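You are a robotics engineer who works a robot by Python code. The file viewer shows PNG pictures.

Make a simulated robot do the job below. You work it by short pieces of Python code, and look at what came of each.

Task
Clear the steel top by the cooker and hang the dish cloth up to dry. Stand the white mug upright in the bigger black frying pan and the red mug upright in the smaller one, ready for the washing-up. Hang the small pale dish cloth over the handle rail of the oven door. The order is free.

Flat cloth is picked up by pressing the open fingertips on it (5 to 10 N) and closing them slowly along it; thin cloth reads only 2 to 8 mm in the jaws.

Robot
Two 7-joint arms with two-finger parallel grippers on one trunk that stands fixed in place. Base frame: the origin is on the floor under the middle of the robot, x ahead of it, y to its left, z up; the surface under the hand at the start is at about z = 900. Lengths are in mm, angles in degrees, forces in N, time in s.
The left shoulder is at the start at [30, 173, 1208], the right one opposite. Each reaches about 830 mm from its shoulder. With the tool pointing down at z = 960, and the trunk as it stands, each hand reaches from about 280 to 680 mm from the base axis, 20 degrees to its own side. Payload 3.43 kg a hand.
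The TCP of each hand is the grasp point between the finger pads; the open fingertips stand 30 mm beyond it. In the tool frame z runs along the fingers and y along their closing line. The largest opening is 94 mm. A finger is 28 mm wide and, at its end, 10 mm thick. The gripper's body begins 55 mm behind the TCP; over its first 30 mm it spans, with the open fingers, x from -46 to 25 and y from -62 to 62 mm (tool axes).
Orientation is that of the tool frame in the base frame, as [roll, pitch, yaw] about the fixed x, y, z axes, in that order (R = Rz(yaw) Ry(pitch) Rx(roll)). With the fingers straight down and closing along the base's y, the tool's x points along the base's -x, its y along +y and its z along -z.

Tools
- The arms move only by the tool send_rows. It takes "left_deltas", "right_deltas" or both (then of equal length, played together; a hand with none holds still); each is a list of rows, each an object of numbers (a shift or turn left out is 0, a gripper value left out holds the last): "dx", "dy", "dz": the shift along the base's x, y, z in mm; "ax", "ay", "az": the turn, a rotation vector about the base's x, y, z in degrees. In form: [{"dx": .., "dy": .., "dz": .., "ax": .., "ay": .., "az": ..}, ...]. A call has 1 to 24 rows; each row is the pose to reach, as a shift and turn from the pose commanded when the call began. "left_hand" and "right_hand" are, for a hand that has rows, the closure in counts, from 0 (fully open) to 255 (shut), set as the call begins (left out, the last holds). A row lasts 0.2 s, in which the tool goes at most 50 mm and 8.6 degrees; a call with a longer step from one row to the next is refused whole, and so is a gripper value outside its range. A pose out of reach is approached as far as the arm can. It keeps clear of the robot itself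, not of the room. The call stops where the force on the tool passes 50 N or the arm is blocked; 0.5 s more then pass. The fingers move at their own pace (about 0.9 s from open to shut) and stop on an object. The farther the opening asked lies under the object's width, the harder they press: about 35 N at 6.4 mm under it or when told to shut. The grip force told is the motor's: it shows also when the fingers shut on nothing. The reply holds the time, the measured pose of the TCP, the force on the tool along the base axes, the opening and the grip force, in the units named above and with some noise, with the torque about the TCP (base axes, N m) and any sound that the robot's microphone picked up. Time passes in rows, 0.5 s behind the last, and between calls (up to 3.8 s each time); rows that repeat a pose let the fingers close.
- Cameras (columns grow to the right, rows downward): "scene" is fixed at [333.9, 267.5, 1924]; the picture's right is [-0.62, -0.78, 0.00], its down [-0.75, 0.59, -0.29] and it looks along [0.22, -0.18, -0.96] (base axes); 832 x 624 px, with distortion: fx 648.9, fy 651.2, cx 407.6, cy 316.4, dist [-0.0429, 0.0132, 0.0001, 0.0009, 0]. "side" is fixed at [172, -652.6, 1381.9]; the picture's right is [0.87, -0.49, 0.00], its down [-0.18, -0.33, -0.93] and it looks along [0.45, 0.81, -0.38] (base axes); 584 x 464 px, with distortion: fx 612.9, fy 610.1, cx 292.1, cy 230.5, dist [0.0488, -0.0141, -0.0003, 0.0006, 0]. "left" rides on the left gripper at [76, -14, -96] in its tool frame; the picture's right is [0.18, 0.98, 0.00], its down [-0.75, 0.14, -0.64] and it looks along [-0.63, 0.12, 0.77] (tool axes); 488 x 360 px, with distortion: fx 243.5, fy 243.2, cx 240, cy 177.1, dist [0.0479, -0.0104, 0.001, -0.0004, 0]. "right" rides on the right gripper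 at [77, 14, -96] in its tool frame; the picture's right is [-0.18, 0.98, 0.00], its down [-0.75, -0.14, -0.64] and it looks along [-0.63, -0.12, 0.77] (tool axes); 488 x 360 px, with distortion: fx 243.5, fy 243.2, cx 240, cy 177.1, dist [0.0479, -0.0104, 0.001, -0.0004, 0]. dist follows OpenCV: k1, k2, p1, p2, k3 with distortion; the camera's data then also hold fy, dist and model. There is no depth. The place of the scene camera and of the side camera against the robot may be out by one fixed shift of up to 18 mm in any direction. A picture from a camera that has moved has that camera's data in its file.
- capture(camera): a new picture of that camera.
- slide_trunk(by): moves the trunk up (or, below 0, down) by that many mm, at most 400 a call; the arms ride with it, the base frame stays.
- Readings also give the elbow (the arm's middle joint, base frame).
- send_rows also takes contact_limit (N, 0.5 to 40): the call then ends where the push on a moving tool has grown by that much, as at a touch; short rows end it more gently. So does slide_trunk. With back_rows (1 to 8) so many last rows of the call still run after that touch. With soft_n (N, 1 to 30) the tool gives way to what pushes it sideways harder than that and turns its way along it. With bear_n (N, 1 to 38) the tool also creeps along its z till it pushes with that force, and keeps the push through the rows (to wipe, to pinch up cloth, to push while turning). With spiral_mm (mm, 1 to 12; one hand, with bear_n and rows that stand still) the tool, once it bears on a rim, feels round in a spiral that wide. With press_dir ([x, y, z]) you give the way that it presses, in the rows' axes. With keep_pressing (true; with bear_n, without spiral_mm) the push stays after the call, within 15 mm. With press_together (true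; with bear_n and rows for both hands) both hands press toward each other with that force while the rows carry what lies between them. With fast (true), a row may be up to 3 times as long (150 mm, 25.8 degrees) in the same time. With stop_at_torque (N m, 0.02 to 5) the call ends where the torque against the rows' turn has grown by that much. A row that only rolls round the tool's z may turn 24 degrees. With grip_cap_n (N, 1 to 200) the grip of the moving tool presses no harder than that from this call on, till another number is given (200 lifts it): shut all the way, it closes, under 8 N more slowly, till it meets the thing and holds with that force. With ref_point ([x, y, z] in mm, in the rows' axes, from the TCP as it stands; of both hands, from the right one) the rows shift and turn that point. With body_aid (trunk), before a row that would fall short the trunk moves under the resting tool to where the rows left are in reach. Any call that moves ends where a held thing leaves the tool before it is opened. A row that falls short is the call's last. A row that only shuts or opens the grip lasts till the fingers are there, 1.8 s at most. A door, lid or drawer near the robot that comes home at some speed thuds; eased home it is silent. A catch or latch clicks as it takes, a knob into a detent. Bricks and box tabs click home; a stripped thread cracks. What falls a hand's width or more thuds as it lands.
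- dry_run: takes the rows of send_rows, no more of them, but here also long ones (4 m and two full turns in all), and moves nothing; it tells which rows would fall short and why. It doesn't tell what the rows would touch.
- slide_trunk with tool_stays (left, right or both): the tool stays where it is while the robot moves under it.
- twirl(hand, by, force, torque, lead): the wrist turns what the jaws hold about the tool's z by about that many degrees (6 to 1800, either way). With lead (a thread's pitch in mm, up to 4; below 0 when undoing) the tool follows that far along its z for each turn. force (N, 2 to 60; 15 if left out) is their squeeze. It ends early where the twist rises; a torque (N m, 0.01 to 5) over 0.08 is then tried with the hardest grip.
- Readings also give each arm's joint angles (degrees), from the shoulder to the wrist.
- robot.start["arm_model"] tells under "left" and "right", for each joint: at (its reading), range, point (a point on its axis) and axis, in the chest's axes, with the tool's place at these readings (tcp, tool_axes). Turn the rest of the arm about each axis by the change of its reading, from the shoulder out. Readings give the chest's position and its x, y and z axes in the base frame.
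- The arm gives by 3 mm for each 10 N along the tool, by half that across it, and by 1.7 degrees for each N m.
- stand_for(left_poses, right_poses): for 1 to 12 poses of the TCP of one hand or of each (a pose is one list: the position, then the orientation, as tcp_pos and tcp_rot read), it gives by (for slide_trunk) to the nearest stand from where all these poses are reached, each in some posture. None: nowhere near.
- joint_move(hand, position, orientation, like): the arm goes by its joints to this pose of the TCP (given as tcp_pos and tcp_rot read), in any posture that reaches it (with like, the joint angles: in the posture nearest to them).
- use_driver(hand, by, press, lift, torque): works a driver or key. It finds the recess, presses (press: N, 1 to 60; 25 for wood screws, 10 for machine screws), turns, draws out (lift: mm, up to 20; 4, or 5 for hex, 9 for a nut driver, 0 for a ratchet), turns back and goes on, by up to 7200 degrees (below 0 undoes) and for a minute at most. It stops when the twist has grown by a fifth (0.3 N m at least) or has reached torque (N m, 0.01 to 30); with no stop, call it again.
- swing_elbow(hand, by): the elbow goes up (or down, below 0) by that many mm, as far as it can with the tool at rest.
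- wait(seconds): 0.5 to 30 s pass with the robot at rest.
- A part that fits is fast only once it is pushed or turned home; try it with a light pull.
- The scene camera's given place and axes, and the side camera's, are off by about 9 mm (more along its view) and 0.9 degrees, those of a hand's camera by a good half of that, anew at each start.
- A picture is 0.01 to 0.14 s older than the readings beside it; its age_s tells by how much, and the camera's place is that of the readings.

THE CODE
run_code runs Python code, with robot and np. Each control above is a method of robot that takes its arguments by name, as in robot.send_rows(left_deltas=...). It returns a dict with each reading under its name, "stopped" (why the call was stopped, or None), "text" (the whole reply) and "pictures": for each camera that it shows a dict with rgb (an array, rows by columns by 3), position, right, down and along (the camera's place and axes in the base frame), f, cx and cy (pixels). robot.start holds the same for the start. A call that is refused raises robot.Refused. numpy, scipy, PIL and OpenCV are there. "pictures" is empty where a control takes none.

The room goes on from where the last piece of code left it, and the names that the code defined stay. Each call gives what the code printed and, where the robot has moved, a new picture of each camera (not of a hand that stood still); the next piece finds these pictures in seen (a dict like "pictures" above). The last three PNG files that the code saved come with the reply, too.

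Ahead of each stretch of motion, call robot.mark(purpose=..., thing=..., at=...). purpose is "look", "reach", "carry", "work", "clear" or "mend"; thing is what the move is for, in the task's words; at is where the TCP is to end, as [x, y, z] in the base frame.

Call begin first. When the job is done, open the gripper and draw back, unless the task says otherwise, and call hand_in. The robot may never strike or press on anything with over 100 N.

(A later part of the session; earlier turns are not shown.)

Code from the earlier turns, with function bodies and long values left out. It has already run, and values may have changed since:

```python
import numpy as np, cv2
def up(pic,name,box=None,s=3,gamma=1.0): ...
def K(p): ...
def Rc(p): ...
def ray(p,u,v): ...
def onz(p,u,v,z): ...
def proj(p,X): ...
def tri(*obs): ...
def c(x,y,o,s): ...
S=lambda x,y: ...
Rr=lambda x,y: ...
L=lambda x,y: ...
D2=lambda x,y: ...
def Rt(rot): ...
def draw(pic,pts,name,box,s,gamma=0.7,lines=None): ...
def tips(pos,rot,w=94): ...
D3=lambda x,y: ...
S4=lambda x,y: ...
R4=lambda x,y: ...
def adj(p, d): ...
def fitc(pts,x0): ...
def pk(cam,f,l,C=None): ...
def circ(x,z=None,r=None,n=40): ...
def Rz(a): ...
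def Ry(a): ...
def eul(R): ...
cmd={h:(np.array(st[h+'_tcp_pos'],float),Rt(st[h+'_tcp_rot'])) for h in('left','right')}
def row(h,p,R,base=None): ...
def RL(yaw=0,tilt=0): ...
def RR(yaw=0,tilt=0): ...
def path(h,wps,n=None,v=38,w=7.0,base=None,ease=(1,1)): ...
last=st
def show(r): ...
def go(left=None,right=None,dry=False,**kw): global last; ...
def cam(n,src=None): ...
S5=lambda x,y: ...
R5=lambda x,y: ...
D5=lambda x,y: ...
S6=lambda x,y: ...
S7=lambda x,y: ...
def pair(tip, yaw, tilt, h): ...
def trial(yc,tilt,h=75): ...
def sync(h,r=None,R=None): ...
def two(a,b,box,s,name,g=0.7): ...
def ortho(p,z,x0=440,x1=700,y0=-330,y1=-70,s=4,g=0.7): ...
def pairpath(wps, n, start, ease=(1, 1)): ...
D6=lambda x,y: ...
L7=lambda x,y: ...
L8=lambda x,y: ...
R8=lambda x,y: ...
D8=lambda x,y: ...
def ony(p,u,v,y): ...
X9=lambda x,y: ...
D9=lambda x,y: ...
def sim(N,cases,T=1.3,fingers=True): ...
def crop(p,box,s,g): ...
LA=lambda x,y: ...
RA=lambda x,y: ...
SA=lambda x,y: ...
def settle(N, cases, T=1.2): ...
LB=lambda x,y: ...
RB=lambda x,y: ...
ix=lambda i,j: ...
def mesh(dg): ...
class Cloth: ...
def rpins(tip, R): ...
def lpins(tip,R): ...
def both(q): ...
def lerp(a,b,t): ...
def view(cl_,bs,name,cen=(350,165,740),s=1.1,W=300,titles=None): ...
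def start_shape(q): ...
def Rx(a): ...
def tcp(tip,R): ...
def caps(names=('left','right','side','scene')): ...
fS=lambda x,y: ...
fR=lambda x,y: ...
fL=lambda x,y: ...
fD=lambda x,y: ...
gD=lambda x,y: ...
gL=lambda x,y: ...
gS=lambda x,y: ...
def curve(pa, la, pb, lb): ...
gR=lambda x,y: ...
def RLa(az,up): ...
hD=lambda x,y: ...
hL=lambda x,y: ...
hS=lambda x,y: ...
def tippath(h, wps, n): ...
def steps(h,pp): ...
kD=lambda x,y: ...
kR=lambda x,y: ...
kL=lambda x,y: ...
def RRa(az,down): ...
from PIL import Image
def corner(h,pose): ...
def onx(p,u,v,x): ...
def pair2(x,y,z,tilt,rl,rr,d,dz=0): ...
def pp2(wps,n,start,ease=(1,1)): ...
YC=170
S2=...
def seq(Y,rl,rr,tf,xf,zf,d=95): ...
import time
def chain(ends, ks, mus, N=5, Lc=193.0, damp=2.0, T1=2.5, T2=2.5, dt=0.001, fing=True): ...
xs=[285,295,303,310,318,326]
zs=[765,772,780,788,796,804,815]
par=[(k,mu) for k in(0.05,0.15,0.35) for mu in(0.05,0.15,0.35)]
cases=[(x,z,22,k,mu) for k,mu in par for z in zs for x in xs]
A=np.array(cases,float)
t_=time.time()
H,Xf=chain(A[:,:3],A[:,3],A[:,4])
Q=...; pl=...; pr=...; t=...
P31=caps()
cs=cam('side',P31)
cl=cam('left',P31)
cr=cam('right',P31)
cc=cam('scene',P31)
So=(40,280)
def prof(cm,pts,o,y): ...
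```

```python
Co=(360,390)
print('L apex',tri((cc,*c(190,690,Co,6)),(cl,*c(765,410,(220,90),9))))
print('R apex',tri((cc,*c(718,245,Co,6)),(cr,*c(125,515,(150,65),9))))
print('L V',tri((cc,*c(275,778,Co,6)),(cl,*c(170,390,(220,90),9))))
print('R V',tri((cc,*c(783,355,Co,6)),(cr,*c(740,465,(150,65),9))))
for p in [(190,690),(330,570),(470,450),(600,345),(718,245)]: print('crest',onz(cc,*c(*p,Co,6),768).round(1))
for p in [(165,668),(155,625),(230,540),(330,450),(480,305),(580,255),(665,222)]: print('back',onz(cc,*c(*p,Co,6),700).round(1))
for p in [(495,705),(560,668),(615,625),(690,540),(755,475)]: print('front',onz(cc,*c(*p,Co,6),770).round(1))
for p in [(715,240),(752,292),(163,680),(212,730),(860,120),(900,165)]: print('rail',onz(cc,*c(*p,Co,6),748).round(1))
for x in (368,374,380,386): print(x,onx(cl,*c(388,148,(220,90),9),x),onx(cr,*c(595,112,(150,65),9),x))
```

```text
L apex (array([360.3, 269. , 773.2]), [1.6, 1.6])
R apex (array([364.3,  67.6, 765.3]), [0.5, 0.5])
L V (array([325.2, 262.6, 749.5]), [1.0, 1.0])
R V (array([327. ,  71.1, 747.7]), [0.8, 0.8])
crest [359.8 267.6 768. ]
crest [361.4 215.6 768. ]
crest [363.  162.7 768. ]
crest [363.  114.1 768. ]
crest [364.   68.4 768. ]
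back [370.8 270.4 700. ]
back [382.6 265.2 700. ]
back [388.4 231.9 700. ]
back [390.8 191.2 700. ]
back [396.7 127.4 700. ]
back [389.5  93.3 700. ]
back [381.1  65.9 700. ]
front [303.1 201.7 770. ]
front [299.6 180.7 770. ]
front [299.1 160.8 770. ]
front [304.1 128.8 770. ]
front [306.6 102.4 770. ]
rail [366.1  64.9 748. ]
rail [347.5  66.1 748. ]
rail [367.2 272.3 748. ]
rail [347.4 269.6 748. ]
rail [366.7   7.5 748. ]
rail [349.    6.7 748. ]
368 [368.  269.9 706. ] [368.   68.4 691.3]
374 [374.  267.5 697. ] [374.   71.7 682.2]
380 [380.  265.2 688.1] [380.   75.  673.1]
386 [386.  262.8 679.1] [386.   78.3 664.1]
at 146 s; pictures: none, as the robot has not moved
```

```python
xs=[299,302,305,308,311,314];zs=[770,774,778,782,786,790]
par=[(k,mu) for k in(0.05,0.12,0.2,0.3) for mu in(0.1,0.3)]
cases=[(x,z,24,k,mu) for k,mu in par for z in zs for x in xs];A=np.array(cases,float)
H,Xf=chain(A[:,:3],A[:,3],A[:,4],T2=1.5,damp=3.0)
for j,(k,mu) in enumerate(par):
    print('k',k,'mu',mu,xs)
    for i,z in enumerate(zs):
        o=j*len(zs)*len(xs)+i*len(xs);s=''
        for q in range(len(xs)):
            Xq=Xf[o+q];ok=Xq[:,1].max()>750
            s+=(' %4.0f/%4.0f'%(H[o+q,2,0]-358.5,Xq[0,1]-Xq[-1,1]) if ok else ' %4.0f/%4s'%(H[o+q,2,0]-358.5,'X'))
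        print(z,s)
    o=j*36+2*6+3
    print(' held',H[o].round(0).tolist());print(' free',Xf[o].round(0).tolist())
```

```text
k 0.05 mu 0.1 [299, 302, 305, 308, 311, 314]
770   -10/   3   -6/   4   -3/   4   -2/   4   -2/   4   -3/   4
774    -6/   4   -2/   4   -1/   3    0/   3    0/   3   -0/   4
778    -2/   3    1/   3    2/   4    3/   4    4/   4    3/   4
782     1/   3    3/   4    5/   4    6/   4    7/   4    7/   5
786     4/   4    6/   4    8/   4    9/   5   11/   5   11/   5
790     5/   4    8/   5   10/   5   12/   5   14/   5   15/   5
 held [[308.0, 778.0], [328.0, 734.0], [362.0, 768.0], [384.0, 725.0], [385.0, 677.0]]
 free [[324.0, 683.0], [327.0, 732.0], [360.0, 767.0], [388.0, 728.0], [393.0, 680.0]]
k 0.05 mu 0.3 [299, 302, 305, 308, 311, 314]
770    -8/  13   -5/  12   -3/   9   -2/   9   -2/   8   -3/   7
774    -4/  11   -2/   7   -1/   7    0/   7    0/   7    0/   7
778    -1/   7    1/   7    2/   7    3/   7    4/   8    3/   9
782     1/   6    3/   7    5/   7    6/   7    7/   7    7/   8
786     4/   6    6/   8    8/   8    9/   6   11/   5   11/   5
790     5/   7    8/   9   10/   6   12/   5   14/   4   15/   3
 held [[308.0, 778.0], [328.0, 734.0], [362.0, 768.0], [384.0, 725.0], [385.0, 677.0]]
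 free [[326.0, 685.0], [327.0, 733.0], [361.0, 768.0], [385.0, 726.0], [388.0, 678.0]]
k 0.12 mu 0.1 [299, 302, 305, 308, 311, 314]
770    -9/   4   -6/   4   -3/   4   -2/   4   -2/   4   -3/   4
774    -5/   4   -2/   4   -1/   4    0/   4    0/   4   -0/   4
778    -1/   4    1/   4    2/   4    3/   4    4/   4    3/   4
782     1/   4    3/   4    5/   4    6/   4    7/   4    7/   4
786     4/   4    6/   4    8/   4    9/   4   11/   4   11/   4
790     5/   4    8/   4   10/   4   12/   4   14/   4   15/   4
 held [[308.0, 778.0], [328.0, 734.0], [362.0, 768.0], [384.0, 725.0], [387.0, 677.0]]
 free [[319.0, 684.0], [326.0, 732.0], [360.0, 766.0], [389.0, 728.0], [395.0, 680.0]]
k 0.12 mu 0.3 [299, 302, 305, 308, 311, 314]
770    -8/  11   -5/  11   -3/   8   -2/   7   -2/   6   -3/   5
774    -4/  10   -2/   8   -1/   7    0/   6    0/   5   -0/   5
778    -1/   8    1/   7    2/   6    3/   5    4/   5    3/   5
782     1/   7    3/   6    5/   5    6/   5    7/   4    7/   4
786     4/   7    6/   6    8/   5    9/   4   11/   4   11/   4
790     5/   6    8/   6   10/   5   12/   6   14/   X   15/   X
 held [[308.0, 778.0], [328.0, 734.0], [362.0, 768.0], [384.0, 725.0], [387.0, 677.0]]
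 free [[323.0, 684.0], [327.0, 732.0], [360.0, 768.0], [386.0, 727.0], [392.0, 679.0]]
k 0.2 mu 0.1 [299, 302, 305, 308, 311, 314]
770    -9/   5   -6/   5   -3/   4   -2/   4   -2/   4   -3/   4
774    -5/   5   -2/   4   -1/   4    0/   4    0/   4   -0/   4
778    -1/   4    1/   4    2/   4    3/   4    4/   4    3/   4
782     1/   4    3/   4    5/   4    6/   4    7/   4    7/   4
786     4/   4    6/   4    8/   4    9/   4   11/   4   11/   5
790     5/   4    8/   4   10/   4   12/   5   14/   X   15/   X
 held [[308.0, 778.0], [328.0, 734.0], [362.0, 768.0], [384.0, 725.0], [389.0, 677.0]]
 free [[314.0, 685.0], [325.0, 732.0], [359.0, 766.0], [390.0, 728.0], [399.0, 681.0]]
k 0.2 mu 0.3 [299, 302, 305, 308, 311, 314]
770    -8/  14   -5/  13   -3/  10   -2/   7   -2/   6   -3/   5
774    -4/  13   -2/   9   -1/   7    0/   4    0/   4   -0/   5
778    -1/  10    1/   7    2/   4    3/   4    4/   4    3/   5
782     1/   7    3/   5    5/   4    6/   4    7/   4    7/   5
786     4/   7    6/   4    8/   4    9/   4   11/  10   11/   X
790     5/   6    8/   5   10/   5   12/   X   14/   X   15/   X
 held [[308.0, 778.0], [328.0, 734.0], [362.0, 768.0], [384.0, 725.0], [389.0, 677.0]]
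 free [[316.0, 684.0], [327.0, 731.0], [359.0, 767.0], [388.0, 728.0], [397.0, 681.0]]
k 0.3 mu 0.1 [299, 302, 305, 308, 311, 314]
770    -9/   5   -6/   5   -3/   5   -3/   4   -2/   4   -3/   5
774    -5/   5   -2/   5   -1/   4    0/   4    0/   5   -0/   4
778    -1/   4    1/   4    2/   4    3/   5    4/   5    3/   X
782     1/   4    3/   4    5/   5    6/   5    7/   4    7/   X
786     4/   4    6/   4    8/   5    9/   5   11/   X   11/   X
790     5/   4    8/   5   10/   4   12/   X   14/   X   15/   X
 held [[308.0, 778.0], [328.0, 734.0], [362.0, 768.0], [384.0, 725.0], [392.0, 678.0]]
 free [[309.0, 687.0], [324.0, 733.0], [360.0, 765.0], [391.0, 729.0], [404.0, 682.0]]
k 0.3 mu 0.3 [299, 302, 305, 308, 311, 314]
770    -8/  14   -5/  12   -3/   7   -2/   7   -2/   6   -3/   7
774    -4/  10   -2/   6   -1/   5    0/   5    0/   6   -0/   9
778    -1/   7    1/   5    2/   5    3/   6    4/   7    3/   9
782     1/   5    3/   4    5/   6    6/   6    7/   6    7/  50
786     4/   4    6/   5    8/  16    9/   X   11/   X   11/   X
790     5/   4    8/   5   10/   X   12/   X   14/   X   15/   X
 held [[308.0, 778.0], [328.0, 734.0], [362.0, 768.0], [384.0, 725.0], [392.0, 678.0]]
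 free [[310.0, 687.0], [325.0, 733.0], [360.0, 766.0], [389.0, 728.0], [401.0, 681.0]]
at 146 s; pictures: none, as the robot has not moved
```

```python
def back(h,d): p,R=cmd[h];return (p-d*R[:,2],R)
print(go(left=[back('left',25),back('left',55)],right=[back('right',25),back('right',55)],dry=True))
robot.mark(purpose='clear',thing='dish cloth',at=[float(v) for v in (back('left',55)[0]+back('right',55)[0])/2])
r=go(left=[cmd['left']],right=[cmd['right']],left_hand=145,right_hand=145)
P32=caps()
cs=cam('side',P32);cl=cam('left',P32);cr=cam('right',P32);cc=cam('scene',P32)
draw(cc,None,'c.png',(360,390,540,550),6,0.8)
draw(cl,None,'l.png',(150,30,370,260),4.5,0.8)
draw(cr,None,'r.png',(110,10,330,240),4.5,0.9)
```

```text
every row is in reach
stopped: None t 147.0
left [302.3, 248.4, 793.2] [155.7, -9.1, 94.1] F [0.1, 0.4, -0.1] T [0.0, -0.01, 0.0] w 40.1 gf 0.1 el [169.5, 459.9, 1142.9] q [67.6, 78.5, 29.2, 135.3, -163.6, 71.9, 6.3]
right [303.7, 83.0, 788.6] [-155.7, 0.8, -89.9] F [-0.2, -0.1, 0.2] T [0.02, 0.03, 0.02] w 40.0 gf 0.0 el [131.4, 131.7, 1256.0] q [-74.2, 95.0, -25.8, 114.8, 9.0, -19.0, -28.4]
   left joints allow a turn about the tool's z of: [190.0, -180.0]
   right joints allow a turn about the tool's z of: [330.0, 0.0]
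   trunk travel left (down, up): [-325.0, 85.0]
   chest position: [0.5, 0.6, 1209.0]
at 147 s; pictures: scene, right, left, side, c.png, l.png, r.png
```

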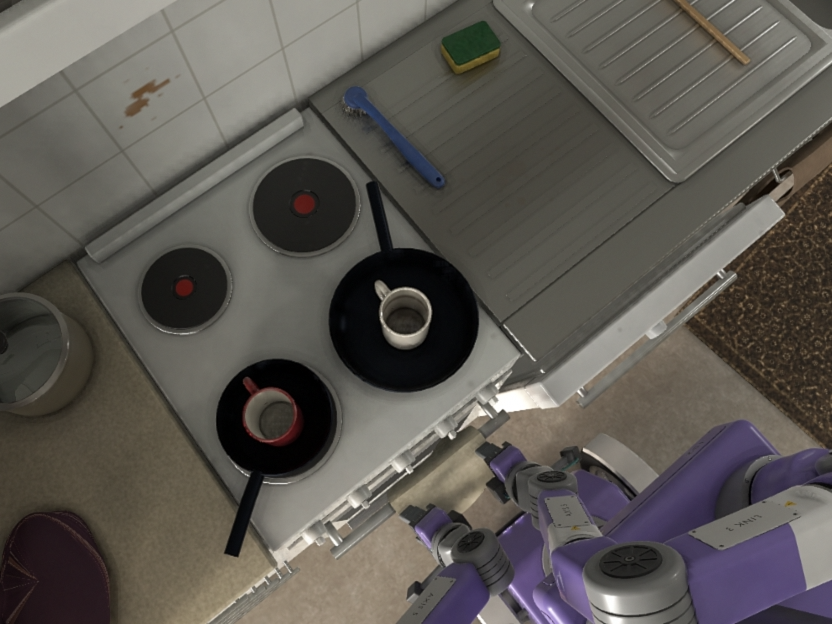

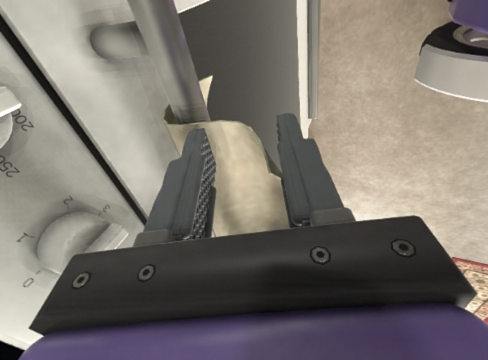

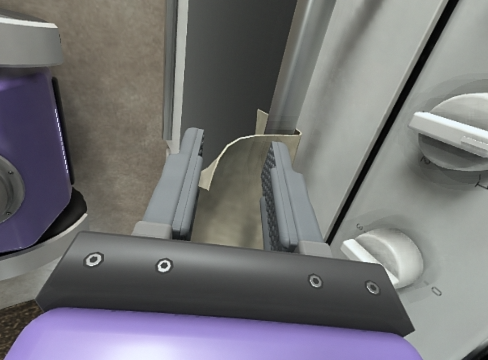

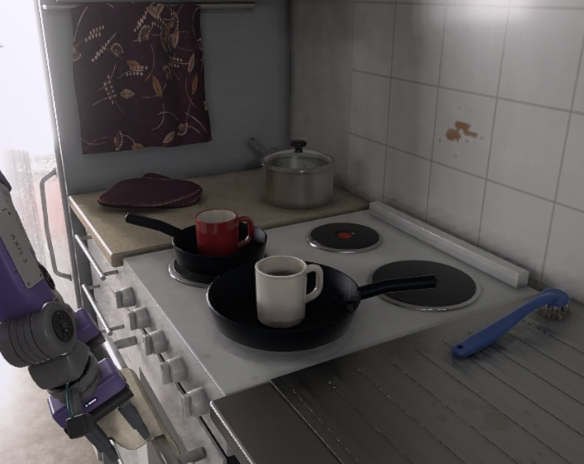

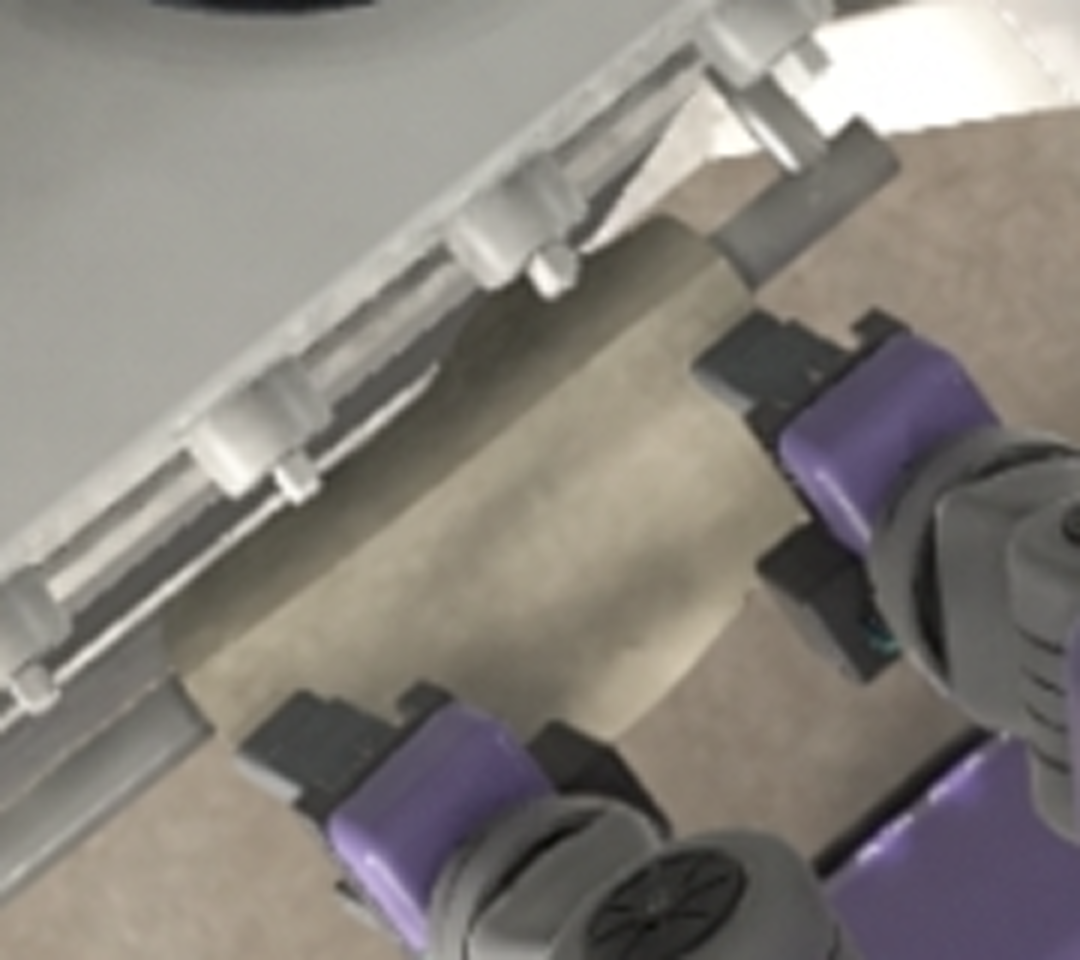

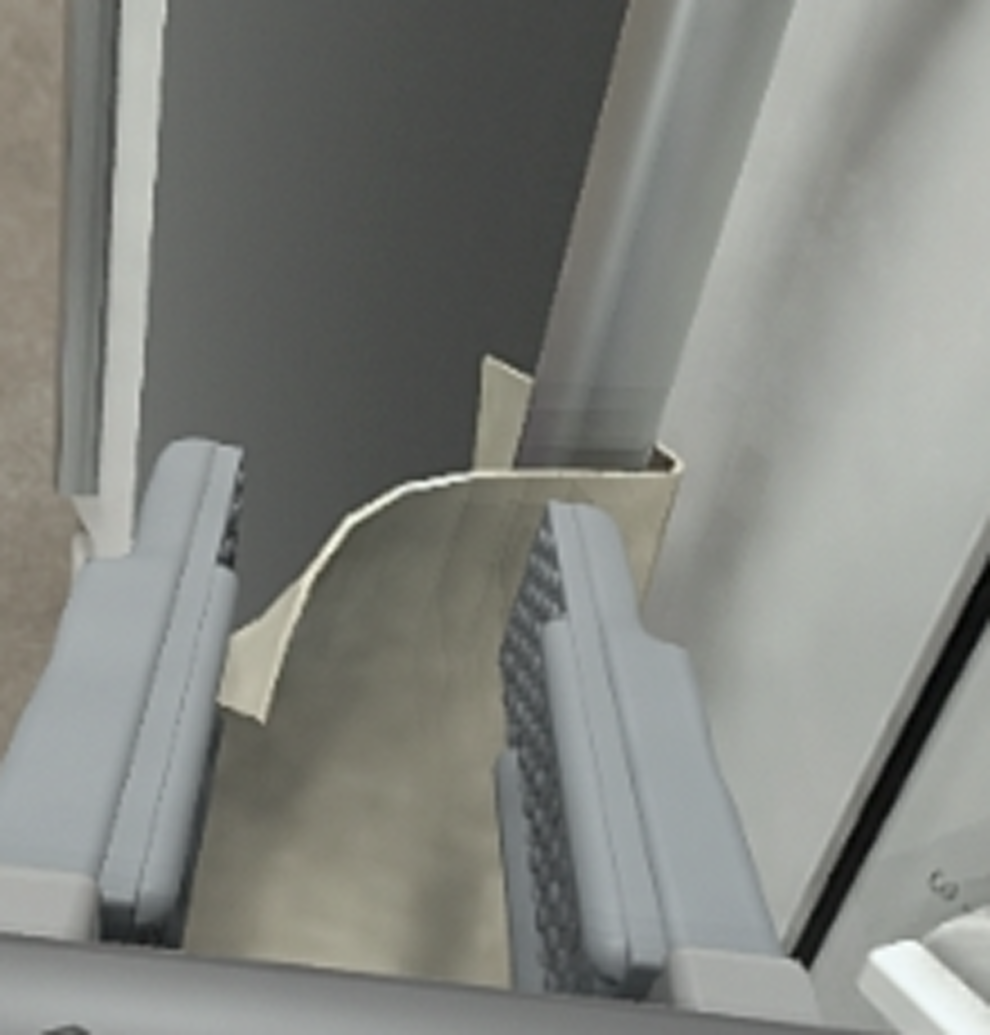

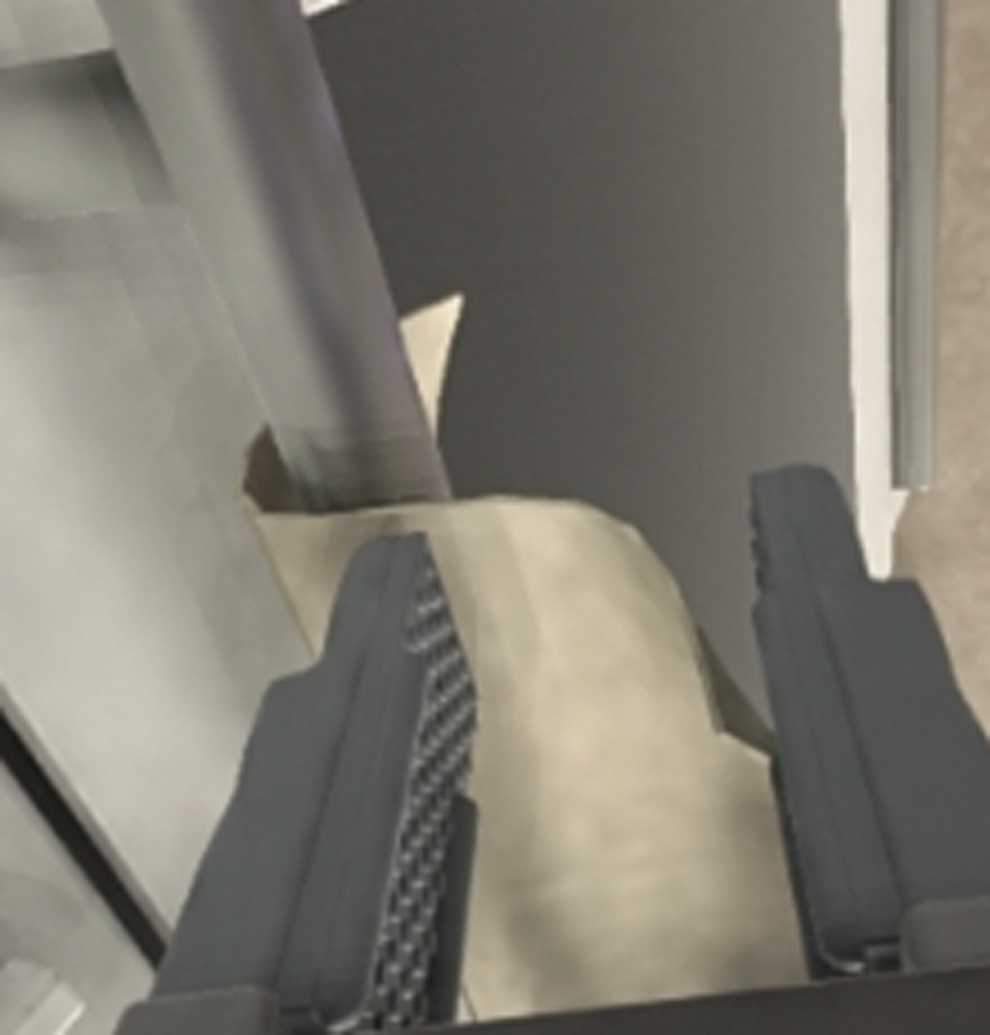

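```python
P33=caps()
cs=cam('side',P33);cl=cam('left',P33);cr=cam('right',P33);cc=cam('scene',P33)
draw(cs,None,'s.png',(40,340,230,464),5,0.7)
draw(cl,None,'l.png',(150,30,370,260),4.5,0.8)
draw(cr,None,'r.png',(110,10,330,240),4.5,0.9)
```

```text
at 147 s; pictures: s.png, l.png, r.png
```

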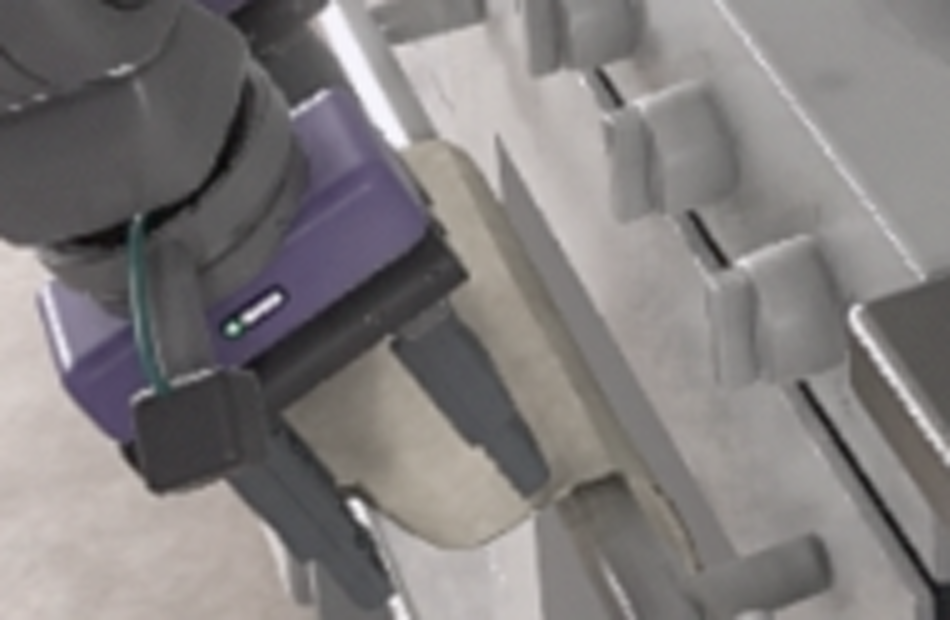

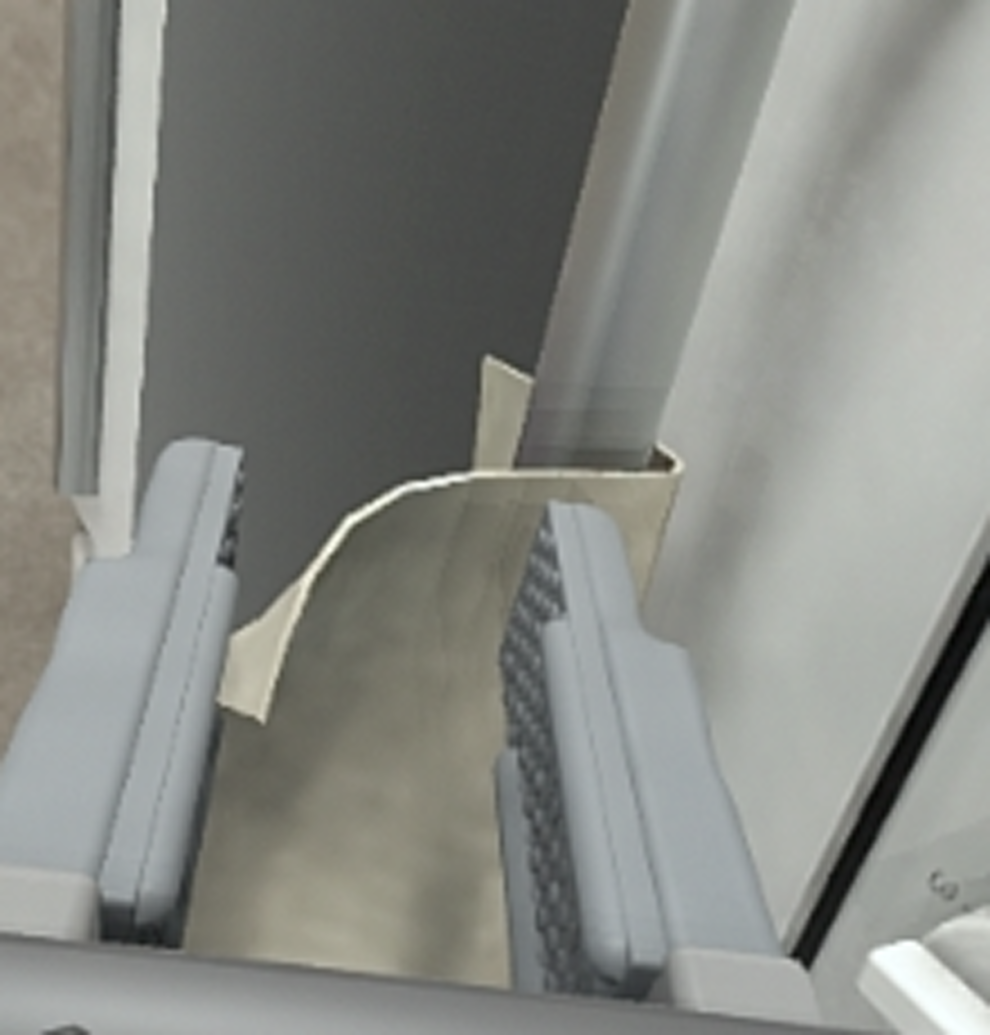

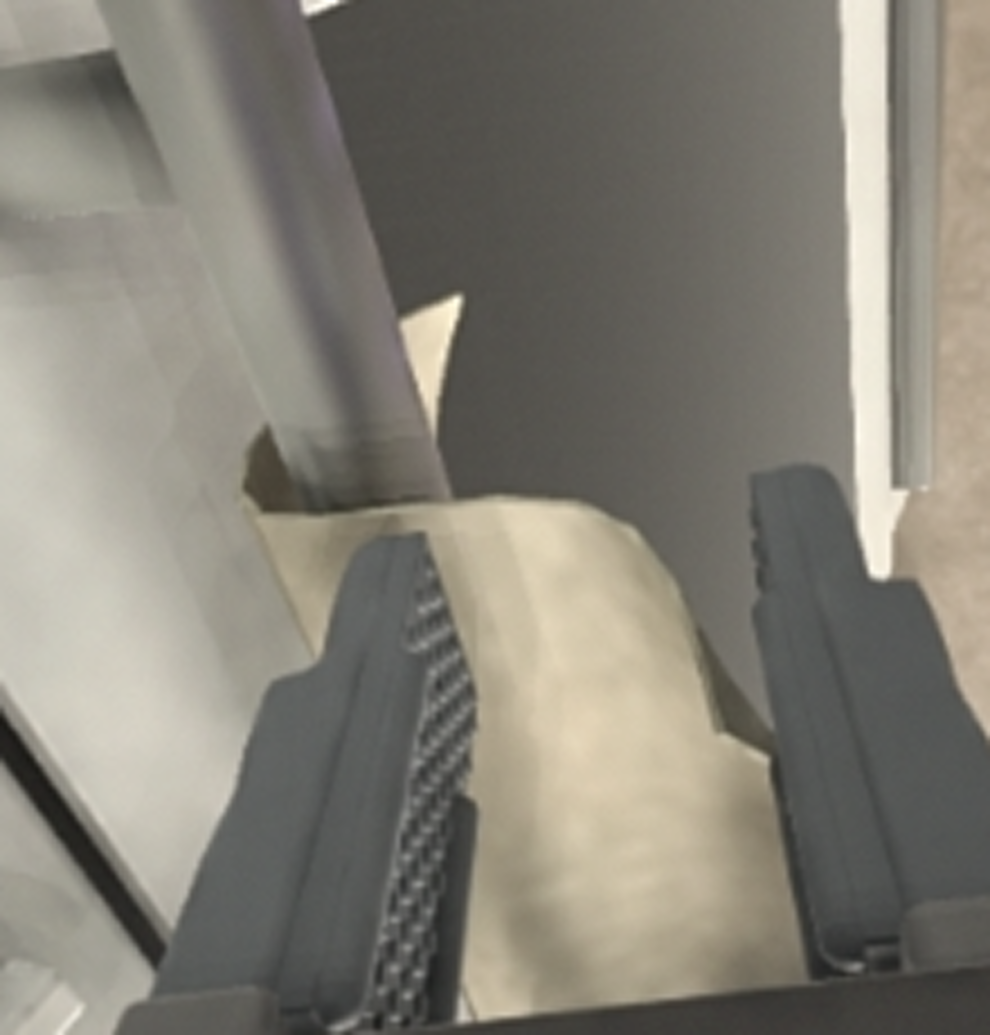

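```python
X,res=tri((cs,*c(340,487,(40,340),5)),(cr,*c(722,735,(110,10),4.5)));print(X,res)
pR=np.array(last['right_tcp_pos']);RRm=Rt(last['right_tcp_rot']);pL=np.array(last['left_tcp_pos']);RLm=Rt(last['left_tcp_rot'])
print('R corner in tool',RRm.T@(X-pR))
X2,res=tri((cs,*c(465,548,(40,340),5)),(cr,*c(625,522,(110,10),4.5)));print(X2,res,RRm.T@(X2-pR))
for xt in (0,-7,-14,-21,-28):
    o,d=ray(cl,*c(263,722,(150,30),4.5));ot=RLm.T@(o-pL);dt_=RLm.T@d;q=ot+dt_*(xt-ot[0])/dt_[0];print('L',q.round(1),(pL+RLm@q).round(1))
    o,d=ray(cr,*c(722,735,(110,10),4.5));ot=RRm.T@(o-pR);dt_=RRm.T@d;q=ot+dt_*(xt-ot[0])/dt_[0];print('R',q.round(1),(pR+RRm@q).round(1))
for p in [(620,738),(680,680),(750,595),(808,522)]: print('front',onz(cc,*c(*p,Co,6),745).round(1))
for p in [(190,680),(330,578),(470,462),(600,360),(718,262)]: print('crest',onz(cc,*c(*p,Co,6),768).round(1))
def out(h,d,o,dx=0):
    p,R=cmd[h];return (p-d*R[:,2]+np.array([dx,o if h=='left' else -o,0]),R)
for o in (0,12,25):
    pl=path('left',[out('left',20,o*.6),out('left',60,o)],n=8);pr=path('right',[out('right',20,o*.6),out('right',60,o)],n=8)
    print(o,go(left=pl,right=pr,dry=True)[:250])
```

```text
[282.3  65.7 797.4] [2.1, 2.1]
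R corner in tool [ 17.13807375  15.81136134 -17.05805618]
[314.8  75.8 750.7] [0.2, 0.2] [ 7.7478251   5.44828614 39.00958067]
L [  0.  -12.2  -4.9] [289.2 247.5 792.7]
R [ 0.  14.2  1.8] [291.5  83.1 781.1]
L [ -7.  -12.2   2.5] [292.7 241.9 784.9]
R [-7.  14.2 10.3] [295.   90.2 773.4]
L [-14.  -12.1   9.8] [296.2 236.3 777.2]
R [-14.   14.2  18.9] [298.5  97.3 765.7]
L [-21.  -12.1  17.2] [299.6 230.7 769.5]
R [-21.   14.2  27.4] [302.  104.4 758. ]
L [-28.  -12.   24.6] [303.1 225.1 761.8]
R [-28.   14.2  36. ] [305.5 111.5 750.4]
front [272.8 177.7 745. ]
front [274.6 153.7 745. ]
front [280.5 122.2 745. ]
front [285.9  95.4 745. ]
crest [362.  265.9 768. ]
crest [359.6 216.9 768. ]
crest [360.3 164.8 768. ]
crest [359.6 116.8 768. ]
crest [360.2  71.6 768. ]
0 left hand would fall short: row 8 (row 8: joint 4 at its end (1 is at the shoulder); short by 3.0 mm and 0.0 degrees; no clear posture reaches the last pose from here; it does with the tool turned by [-1.0, 15.0, 2.0] degrees about the base axes; wit
12 every row is in reach
25 every row is in reach
at 147 s; pictures: scene, side
```

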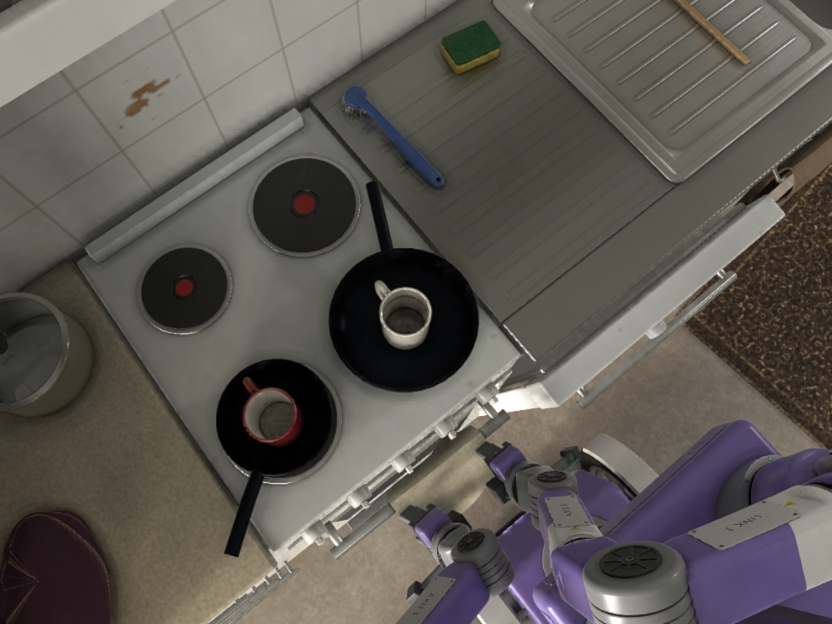

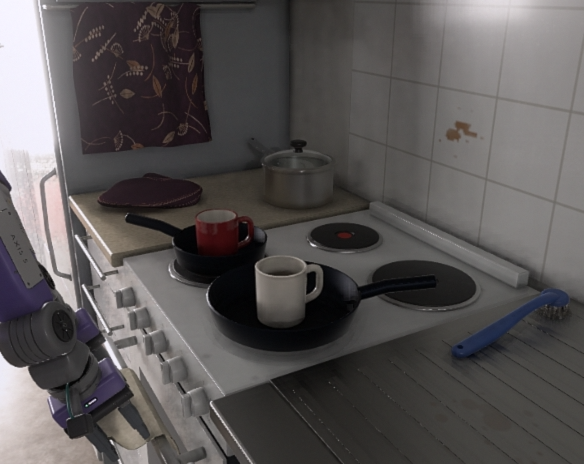

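```python
pl=path('left',[out('left',18,10),out('left',55,20,6)],n=9);pr=path('right',[out('right',18,10),out('right',55,20,6)],n=9)
t=go(left=pl,right=pr,dry=True);print(t)
if 'every row' in t:
    robot.mark(purpose='clear',thing='dish cloth',at=[float(v) for v in (pl[-1][0]+pr[-1][0])/2])
    r=go(left=pl,right=pr)
    P34=caps()
    cs=cam('side',P34);cl=cam('left',P34);cr=cam('right',P34);cc=cam('scene',P34)
    draw(cc,None,'c.png',(360,390,540,550),6,0.8)
    draw(cl,None,'l.png',(150,30,370,260),4.5,0.8)
    draw(cr,None,'r.png',(110,10,330,240),4.5,0.9)
```

```text
every row is in reach
stopped: None t 149.4
left [286.2, 259.7, 843.0] [155.7, -9.1, 94.1] F [0.8, 0.0, -1.5] T [-0.02, -0.04, -0.02] w 40.1 gf 0.2 el [158.6, 471.0, 1189.2] q [69.6, 69.6, 31.8, 144.8, -160.5, 72.5, 7.4]
right [287.4, 63.9, 835.6] [-155.7, 0.8, -89.9] F [-0.2, 0.1, 0.2] T [0.01, -0.02, 0.04] w 40.0 gf 0.0 el [121.2, 125.0, 1302.6] q [-76.4, 86.4, -26.2, 126.1, 7.5, -21.7, -28.8]
   left joints allow a turn about the tool's z of: [200.0, -210.0]
   right joints allow a turn about the tool's z of: [330.0, -10.0]
   trunk travel left (down, up): [-325.0, 85.0]
   chest position: [0.6, 0.6, 1209.0]
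at 151 s; pictures: scene, right, left, side, c.png, l.png, r.png
```

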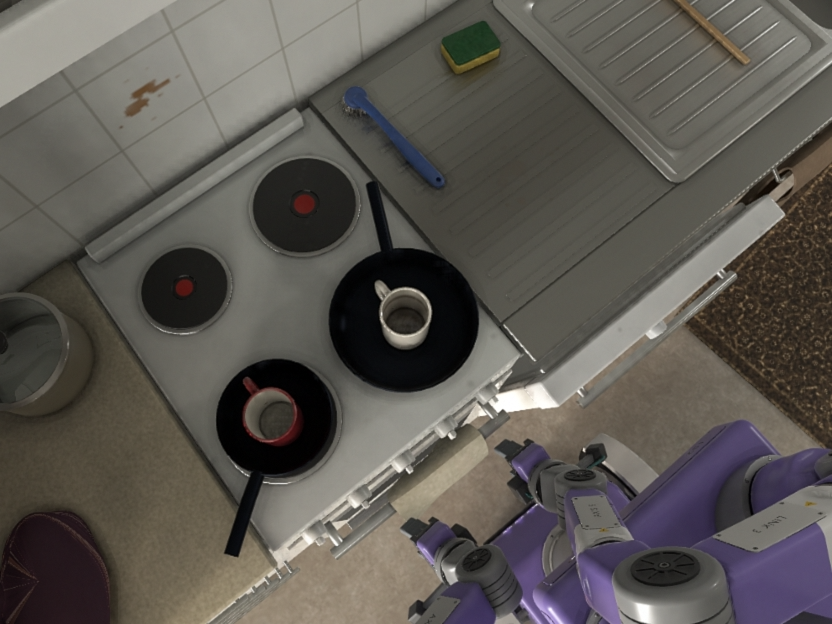

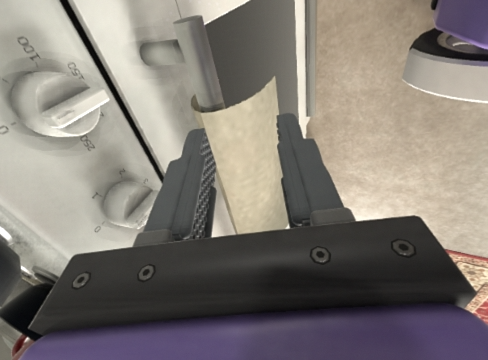

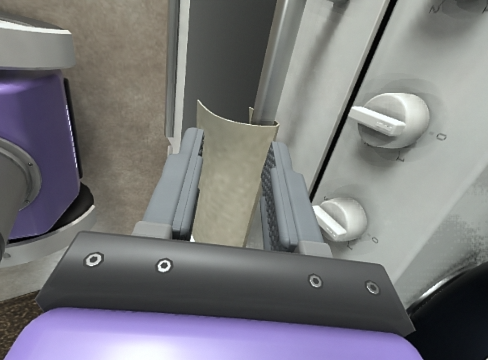

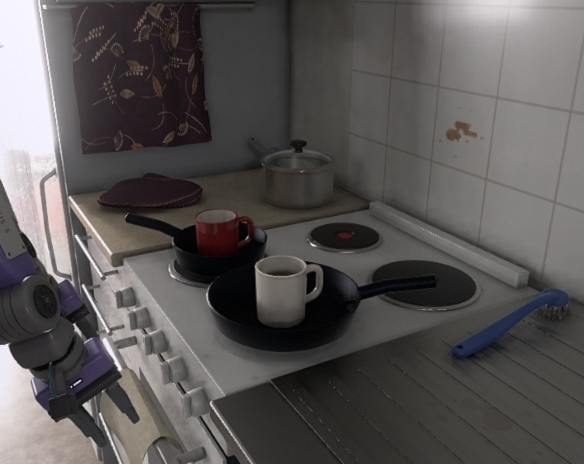

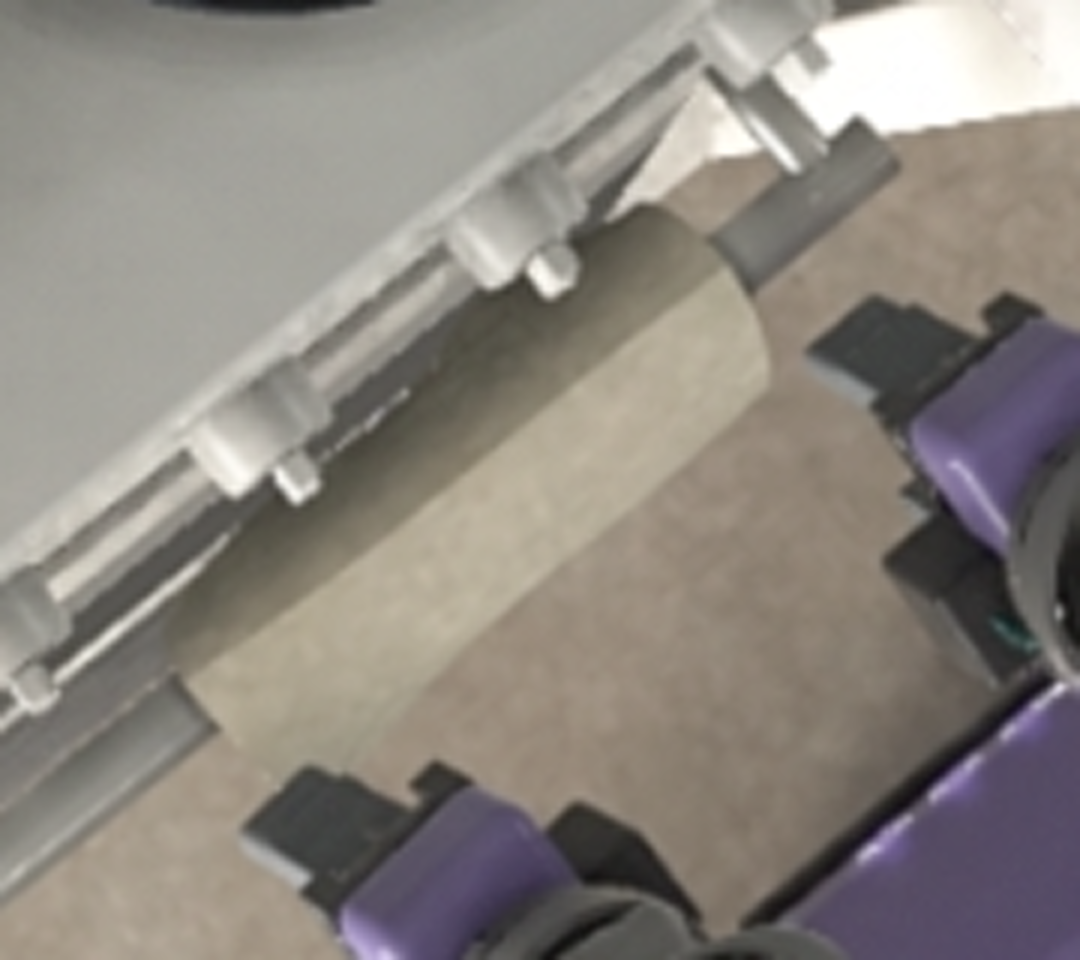

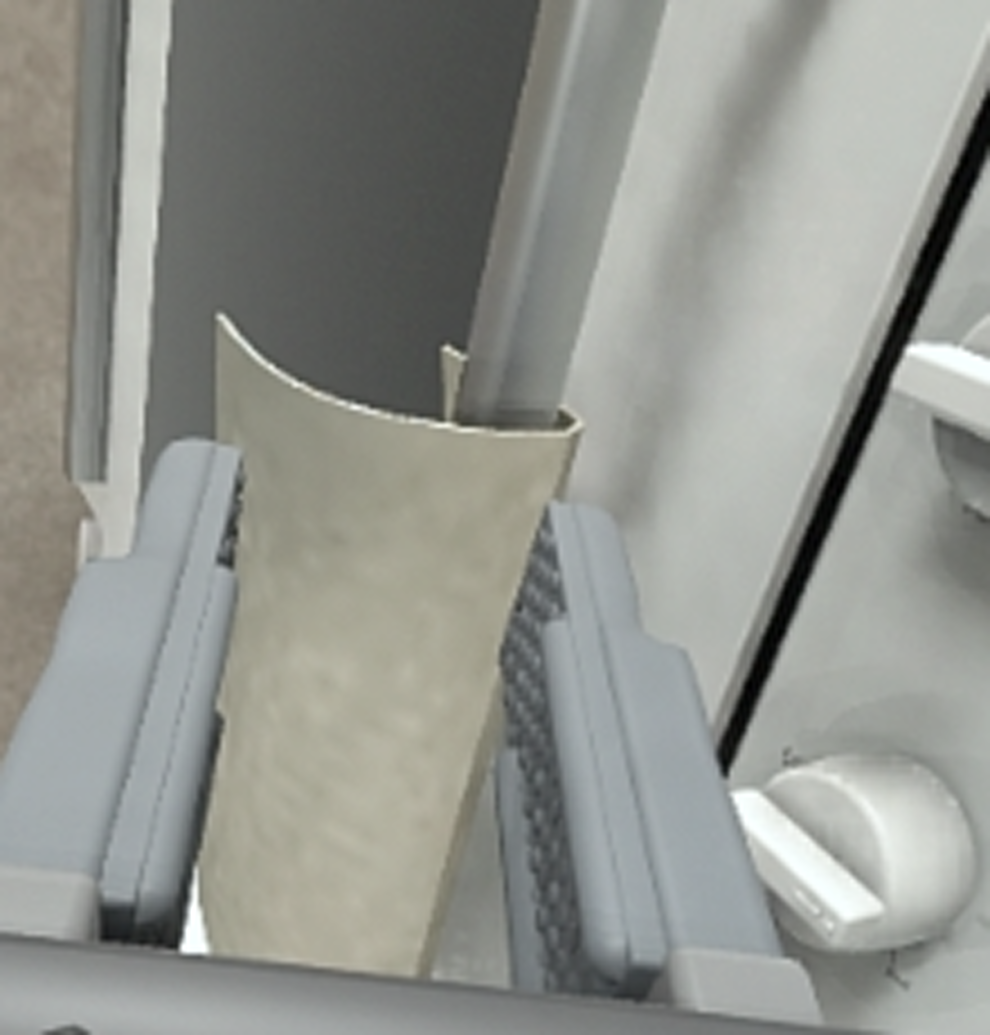

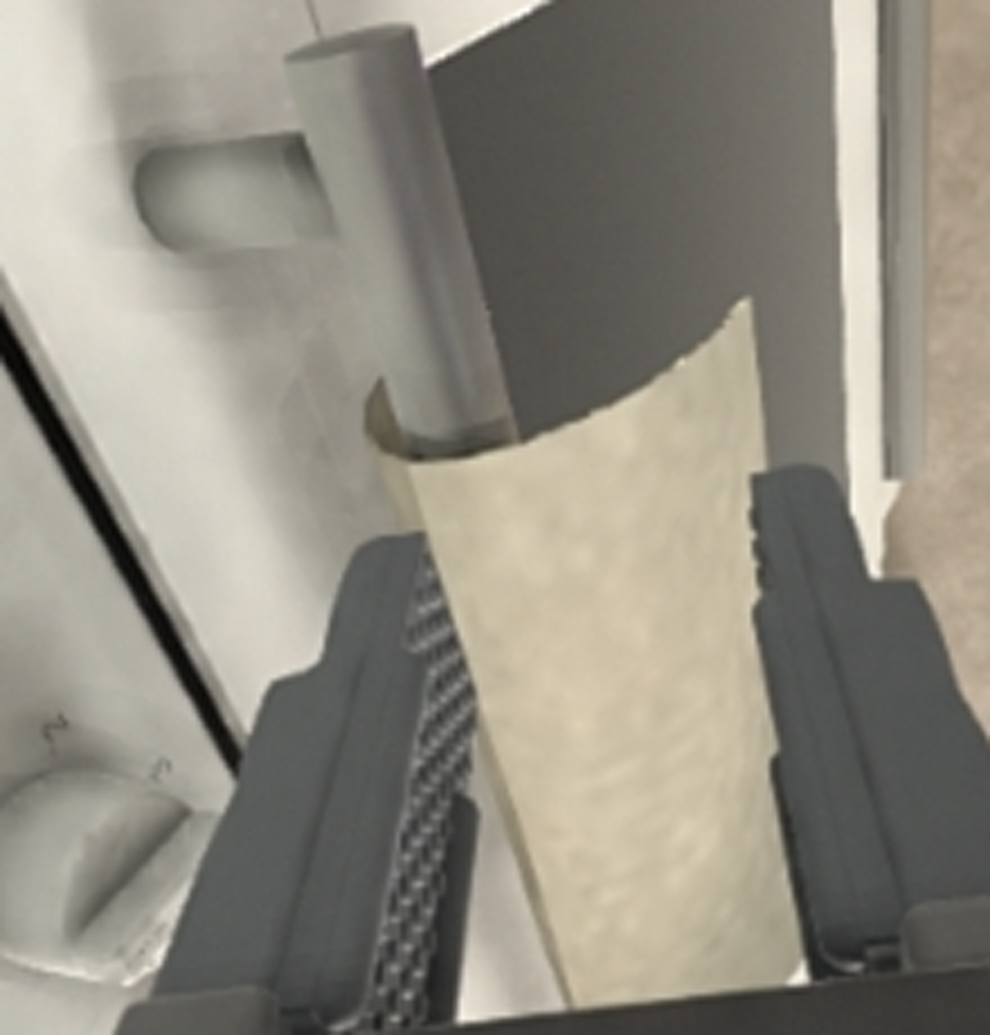

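```python
pl=path('left',[((288,275,910),Ry(-20)@Rx(6)@RL()),((300,310,1010),RL(0,10))],n=9)
pr=path('right',[((288,45,905),RR(0,20)),((300,-20,1010),RR(0,10))],n=9)
print(steps('left',pl),steps('right',pr))
t=go(left=pl,right=pr,dry=True);print(t)
if 'every row' in t:
    robot.mark(purpose='clear',thing='dish cloth',at=[300,145,1010])
    r=go(left=pl,right=pr,left_hand=0,right_hand=0)
    P35=caps()
    r2=robot.wait(seconds=4);print(r2['text'][:200])
    P36=caps()
    a=np.hstack([crop(p['scene'],(360,390,540,550),4,0.8) for p in (P34,P36)]);Image.fromarray(a).save('c.png')
    a=np.hstack([crop(p['side'],(50,260,250,464),3.5,0.7) for p in (robot.start['pictures'],P36)]);Image.fromarray(a).save('s.png')
    a=np.hstack([p['scene']['rgb'] for p in (robot.start['pictures'],P36)]);Image.fromarray(a).save('a.png')
```

```text
(np.float64(29.4), np.float64(3.2)) (np.float64(32.7), np.float64(2.6))
left hand would fall short: row 3, 4, 5, 6, 7, 8, 9 (row 3: joint 4 at its end (1 is at the shoulder); short by 25.0 mm and 2.0 degrees; another posture of the arm reaches the last pose; with body_aid the robot looks for a place from which the rows are in reach)
at 151 s; pictures: scene, side
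```

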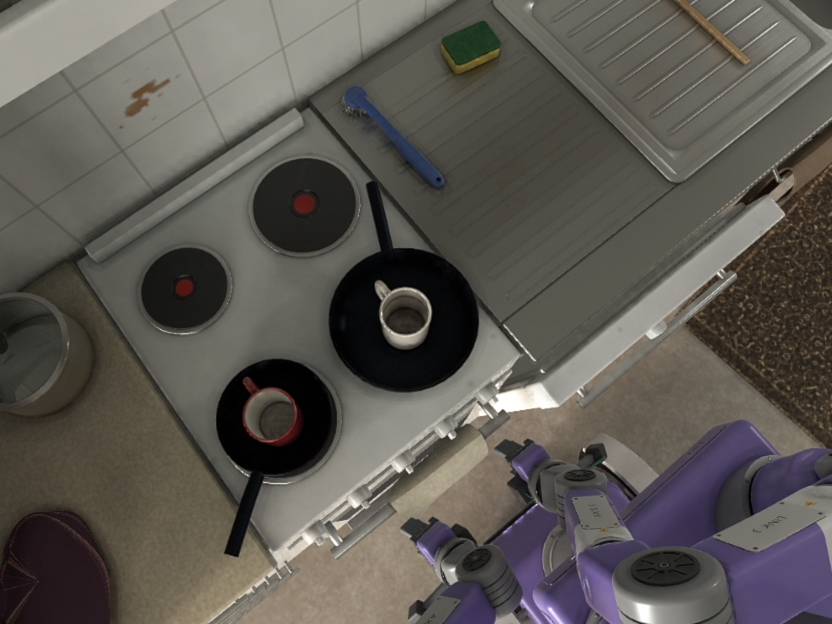

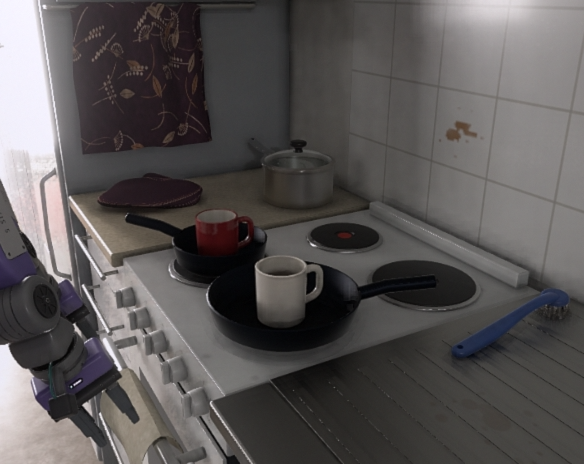

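```python
opts=[[((308,295,900),Ry(-15)@Rx(6)@RL()),((340,340,1000),RL(0,4))],
      [((315,290,905),Ry(-16)@Rx(4)@RL()),((355,330,1010),RL(0,6))],
      [((305,315,895),Ry(-17)@Rx(6)@RL()),((335,380,1000),RL(0,6))],
      [((318,300,900),Ry(-14)@Rx(3)@RL()),((360,360,1020),RL(0,0))]]
pr=path('right',[((300,45,905),RR(0,18)),((335,-10,1010),RR(0,6))],n=9)
good=None
for o in opts:
    pl=path('left',o,n=9);t=go(left=pl,right=pr,dry=True)
    tipx=[(p+R@np.array([0,57,30.])) for p,R in pl]
    print(steps('left',pl),t[:170],[(int(q[0]),int(q[2])) for q in tipx[:6]])
    if 'every row' in t and good is None: good=pl
print(good is not None)
```

```text
(np.float64(31.0), np.float64(4.1)) every row is in reach [(350, 841), (355, 851), (363, 868), (372, 890), (380, 913), (388, 936)]
(np.float64(32.6), np.float64(4.0)) every row is in reach [(350, 841), (357, 852), (368, 872), (379, 895), (390, 920), (400, 946)]
(np.float64(34.4), np.float64(3.5)) every row is in reach [(350, 840), (354, 849), (361, 866), (369, 887), (377, 910), (384, 935)]
(np.float64(36.5), np.float64(4.9)) every row is in reach [(351, 841), (359, 851), (372, 869), (384, 893), (395, 919), (405, 946)]
True
at 151 s; pictures: scene, side
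```

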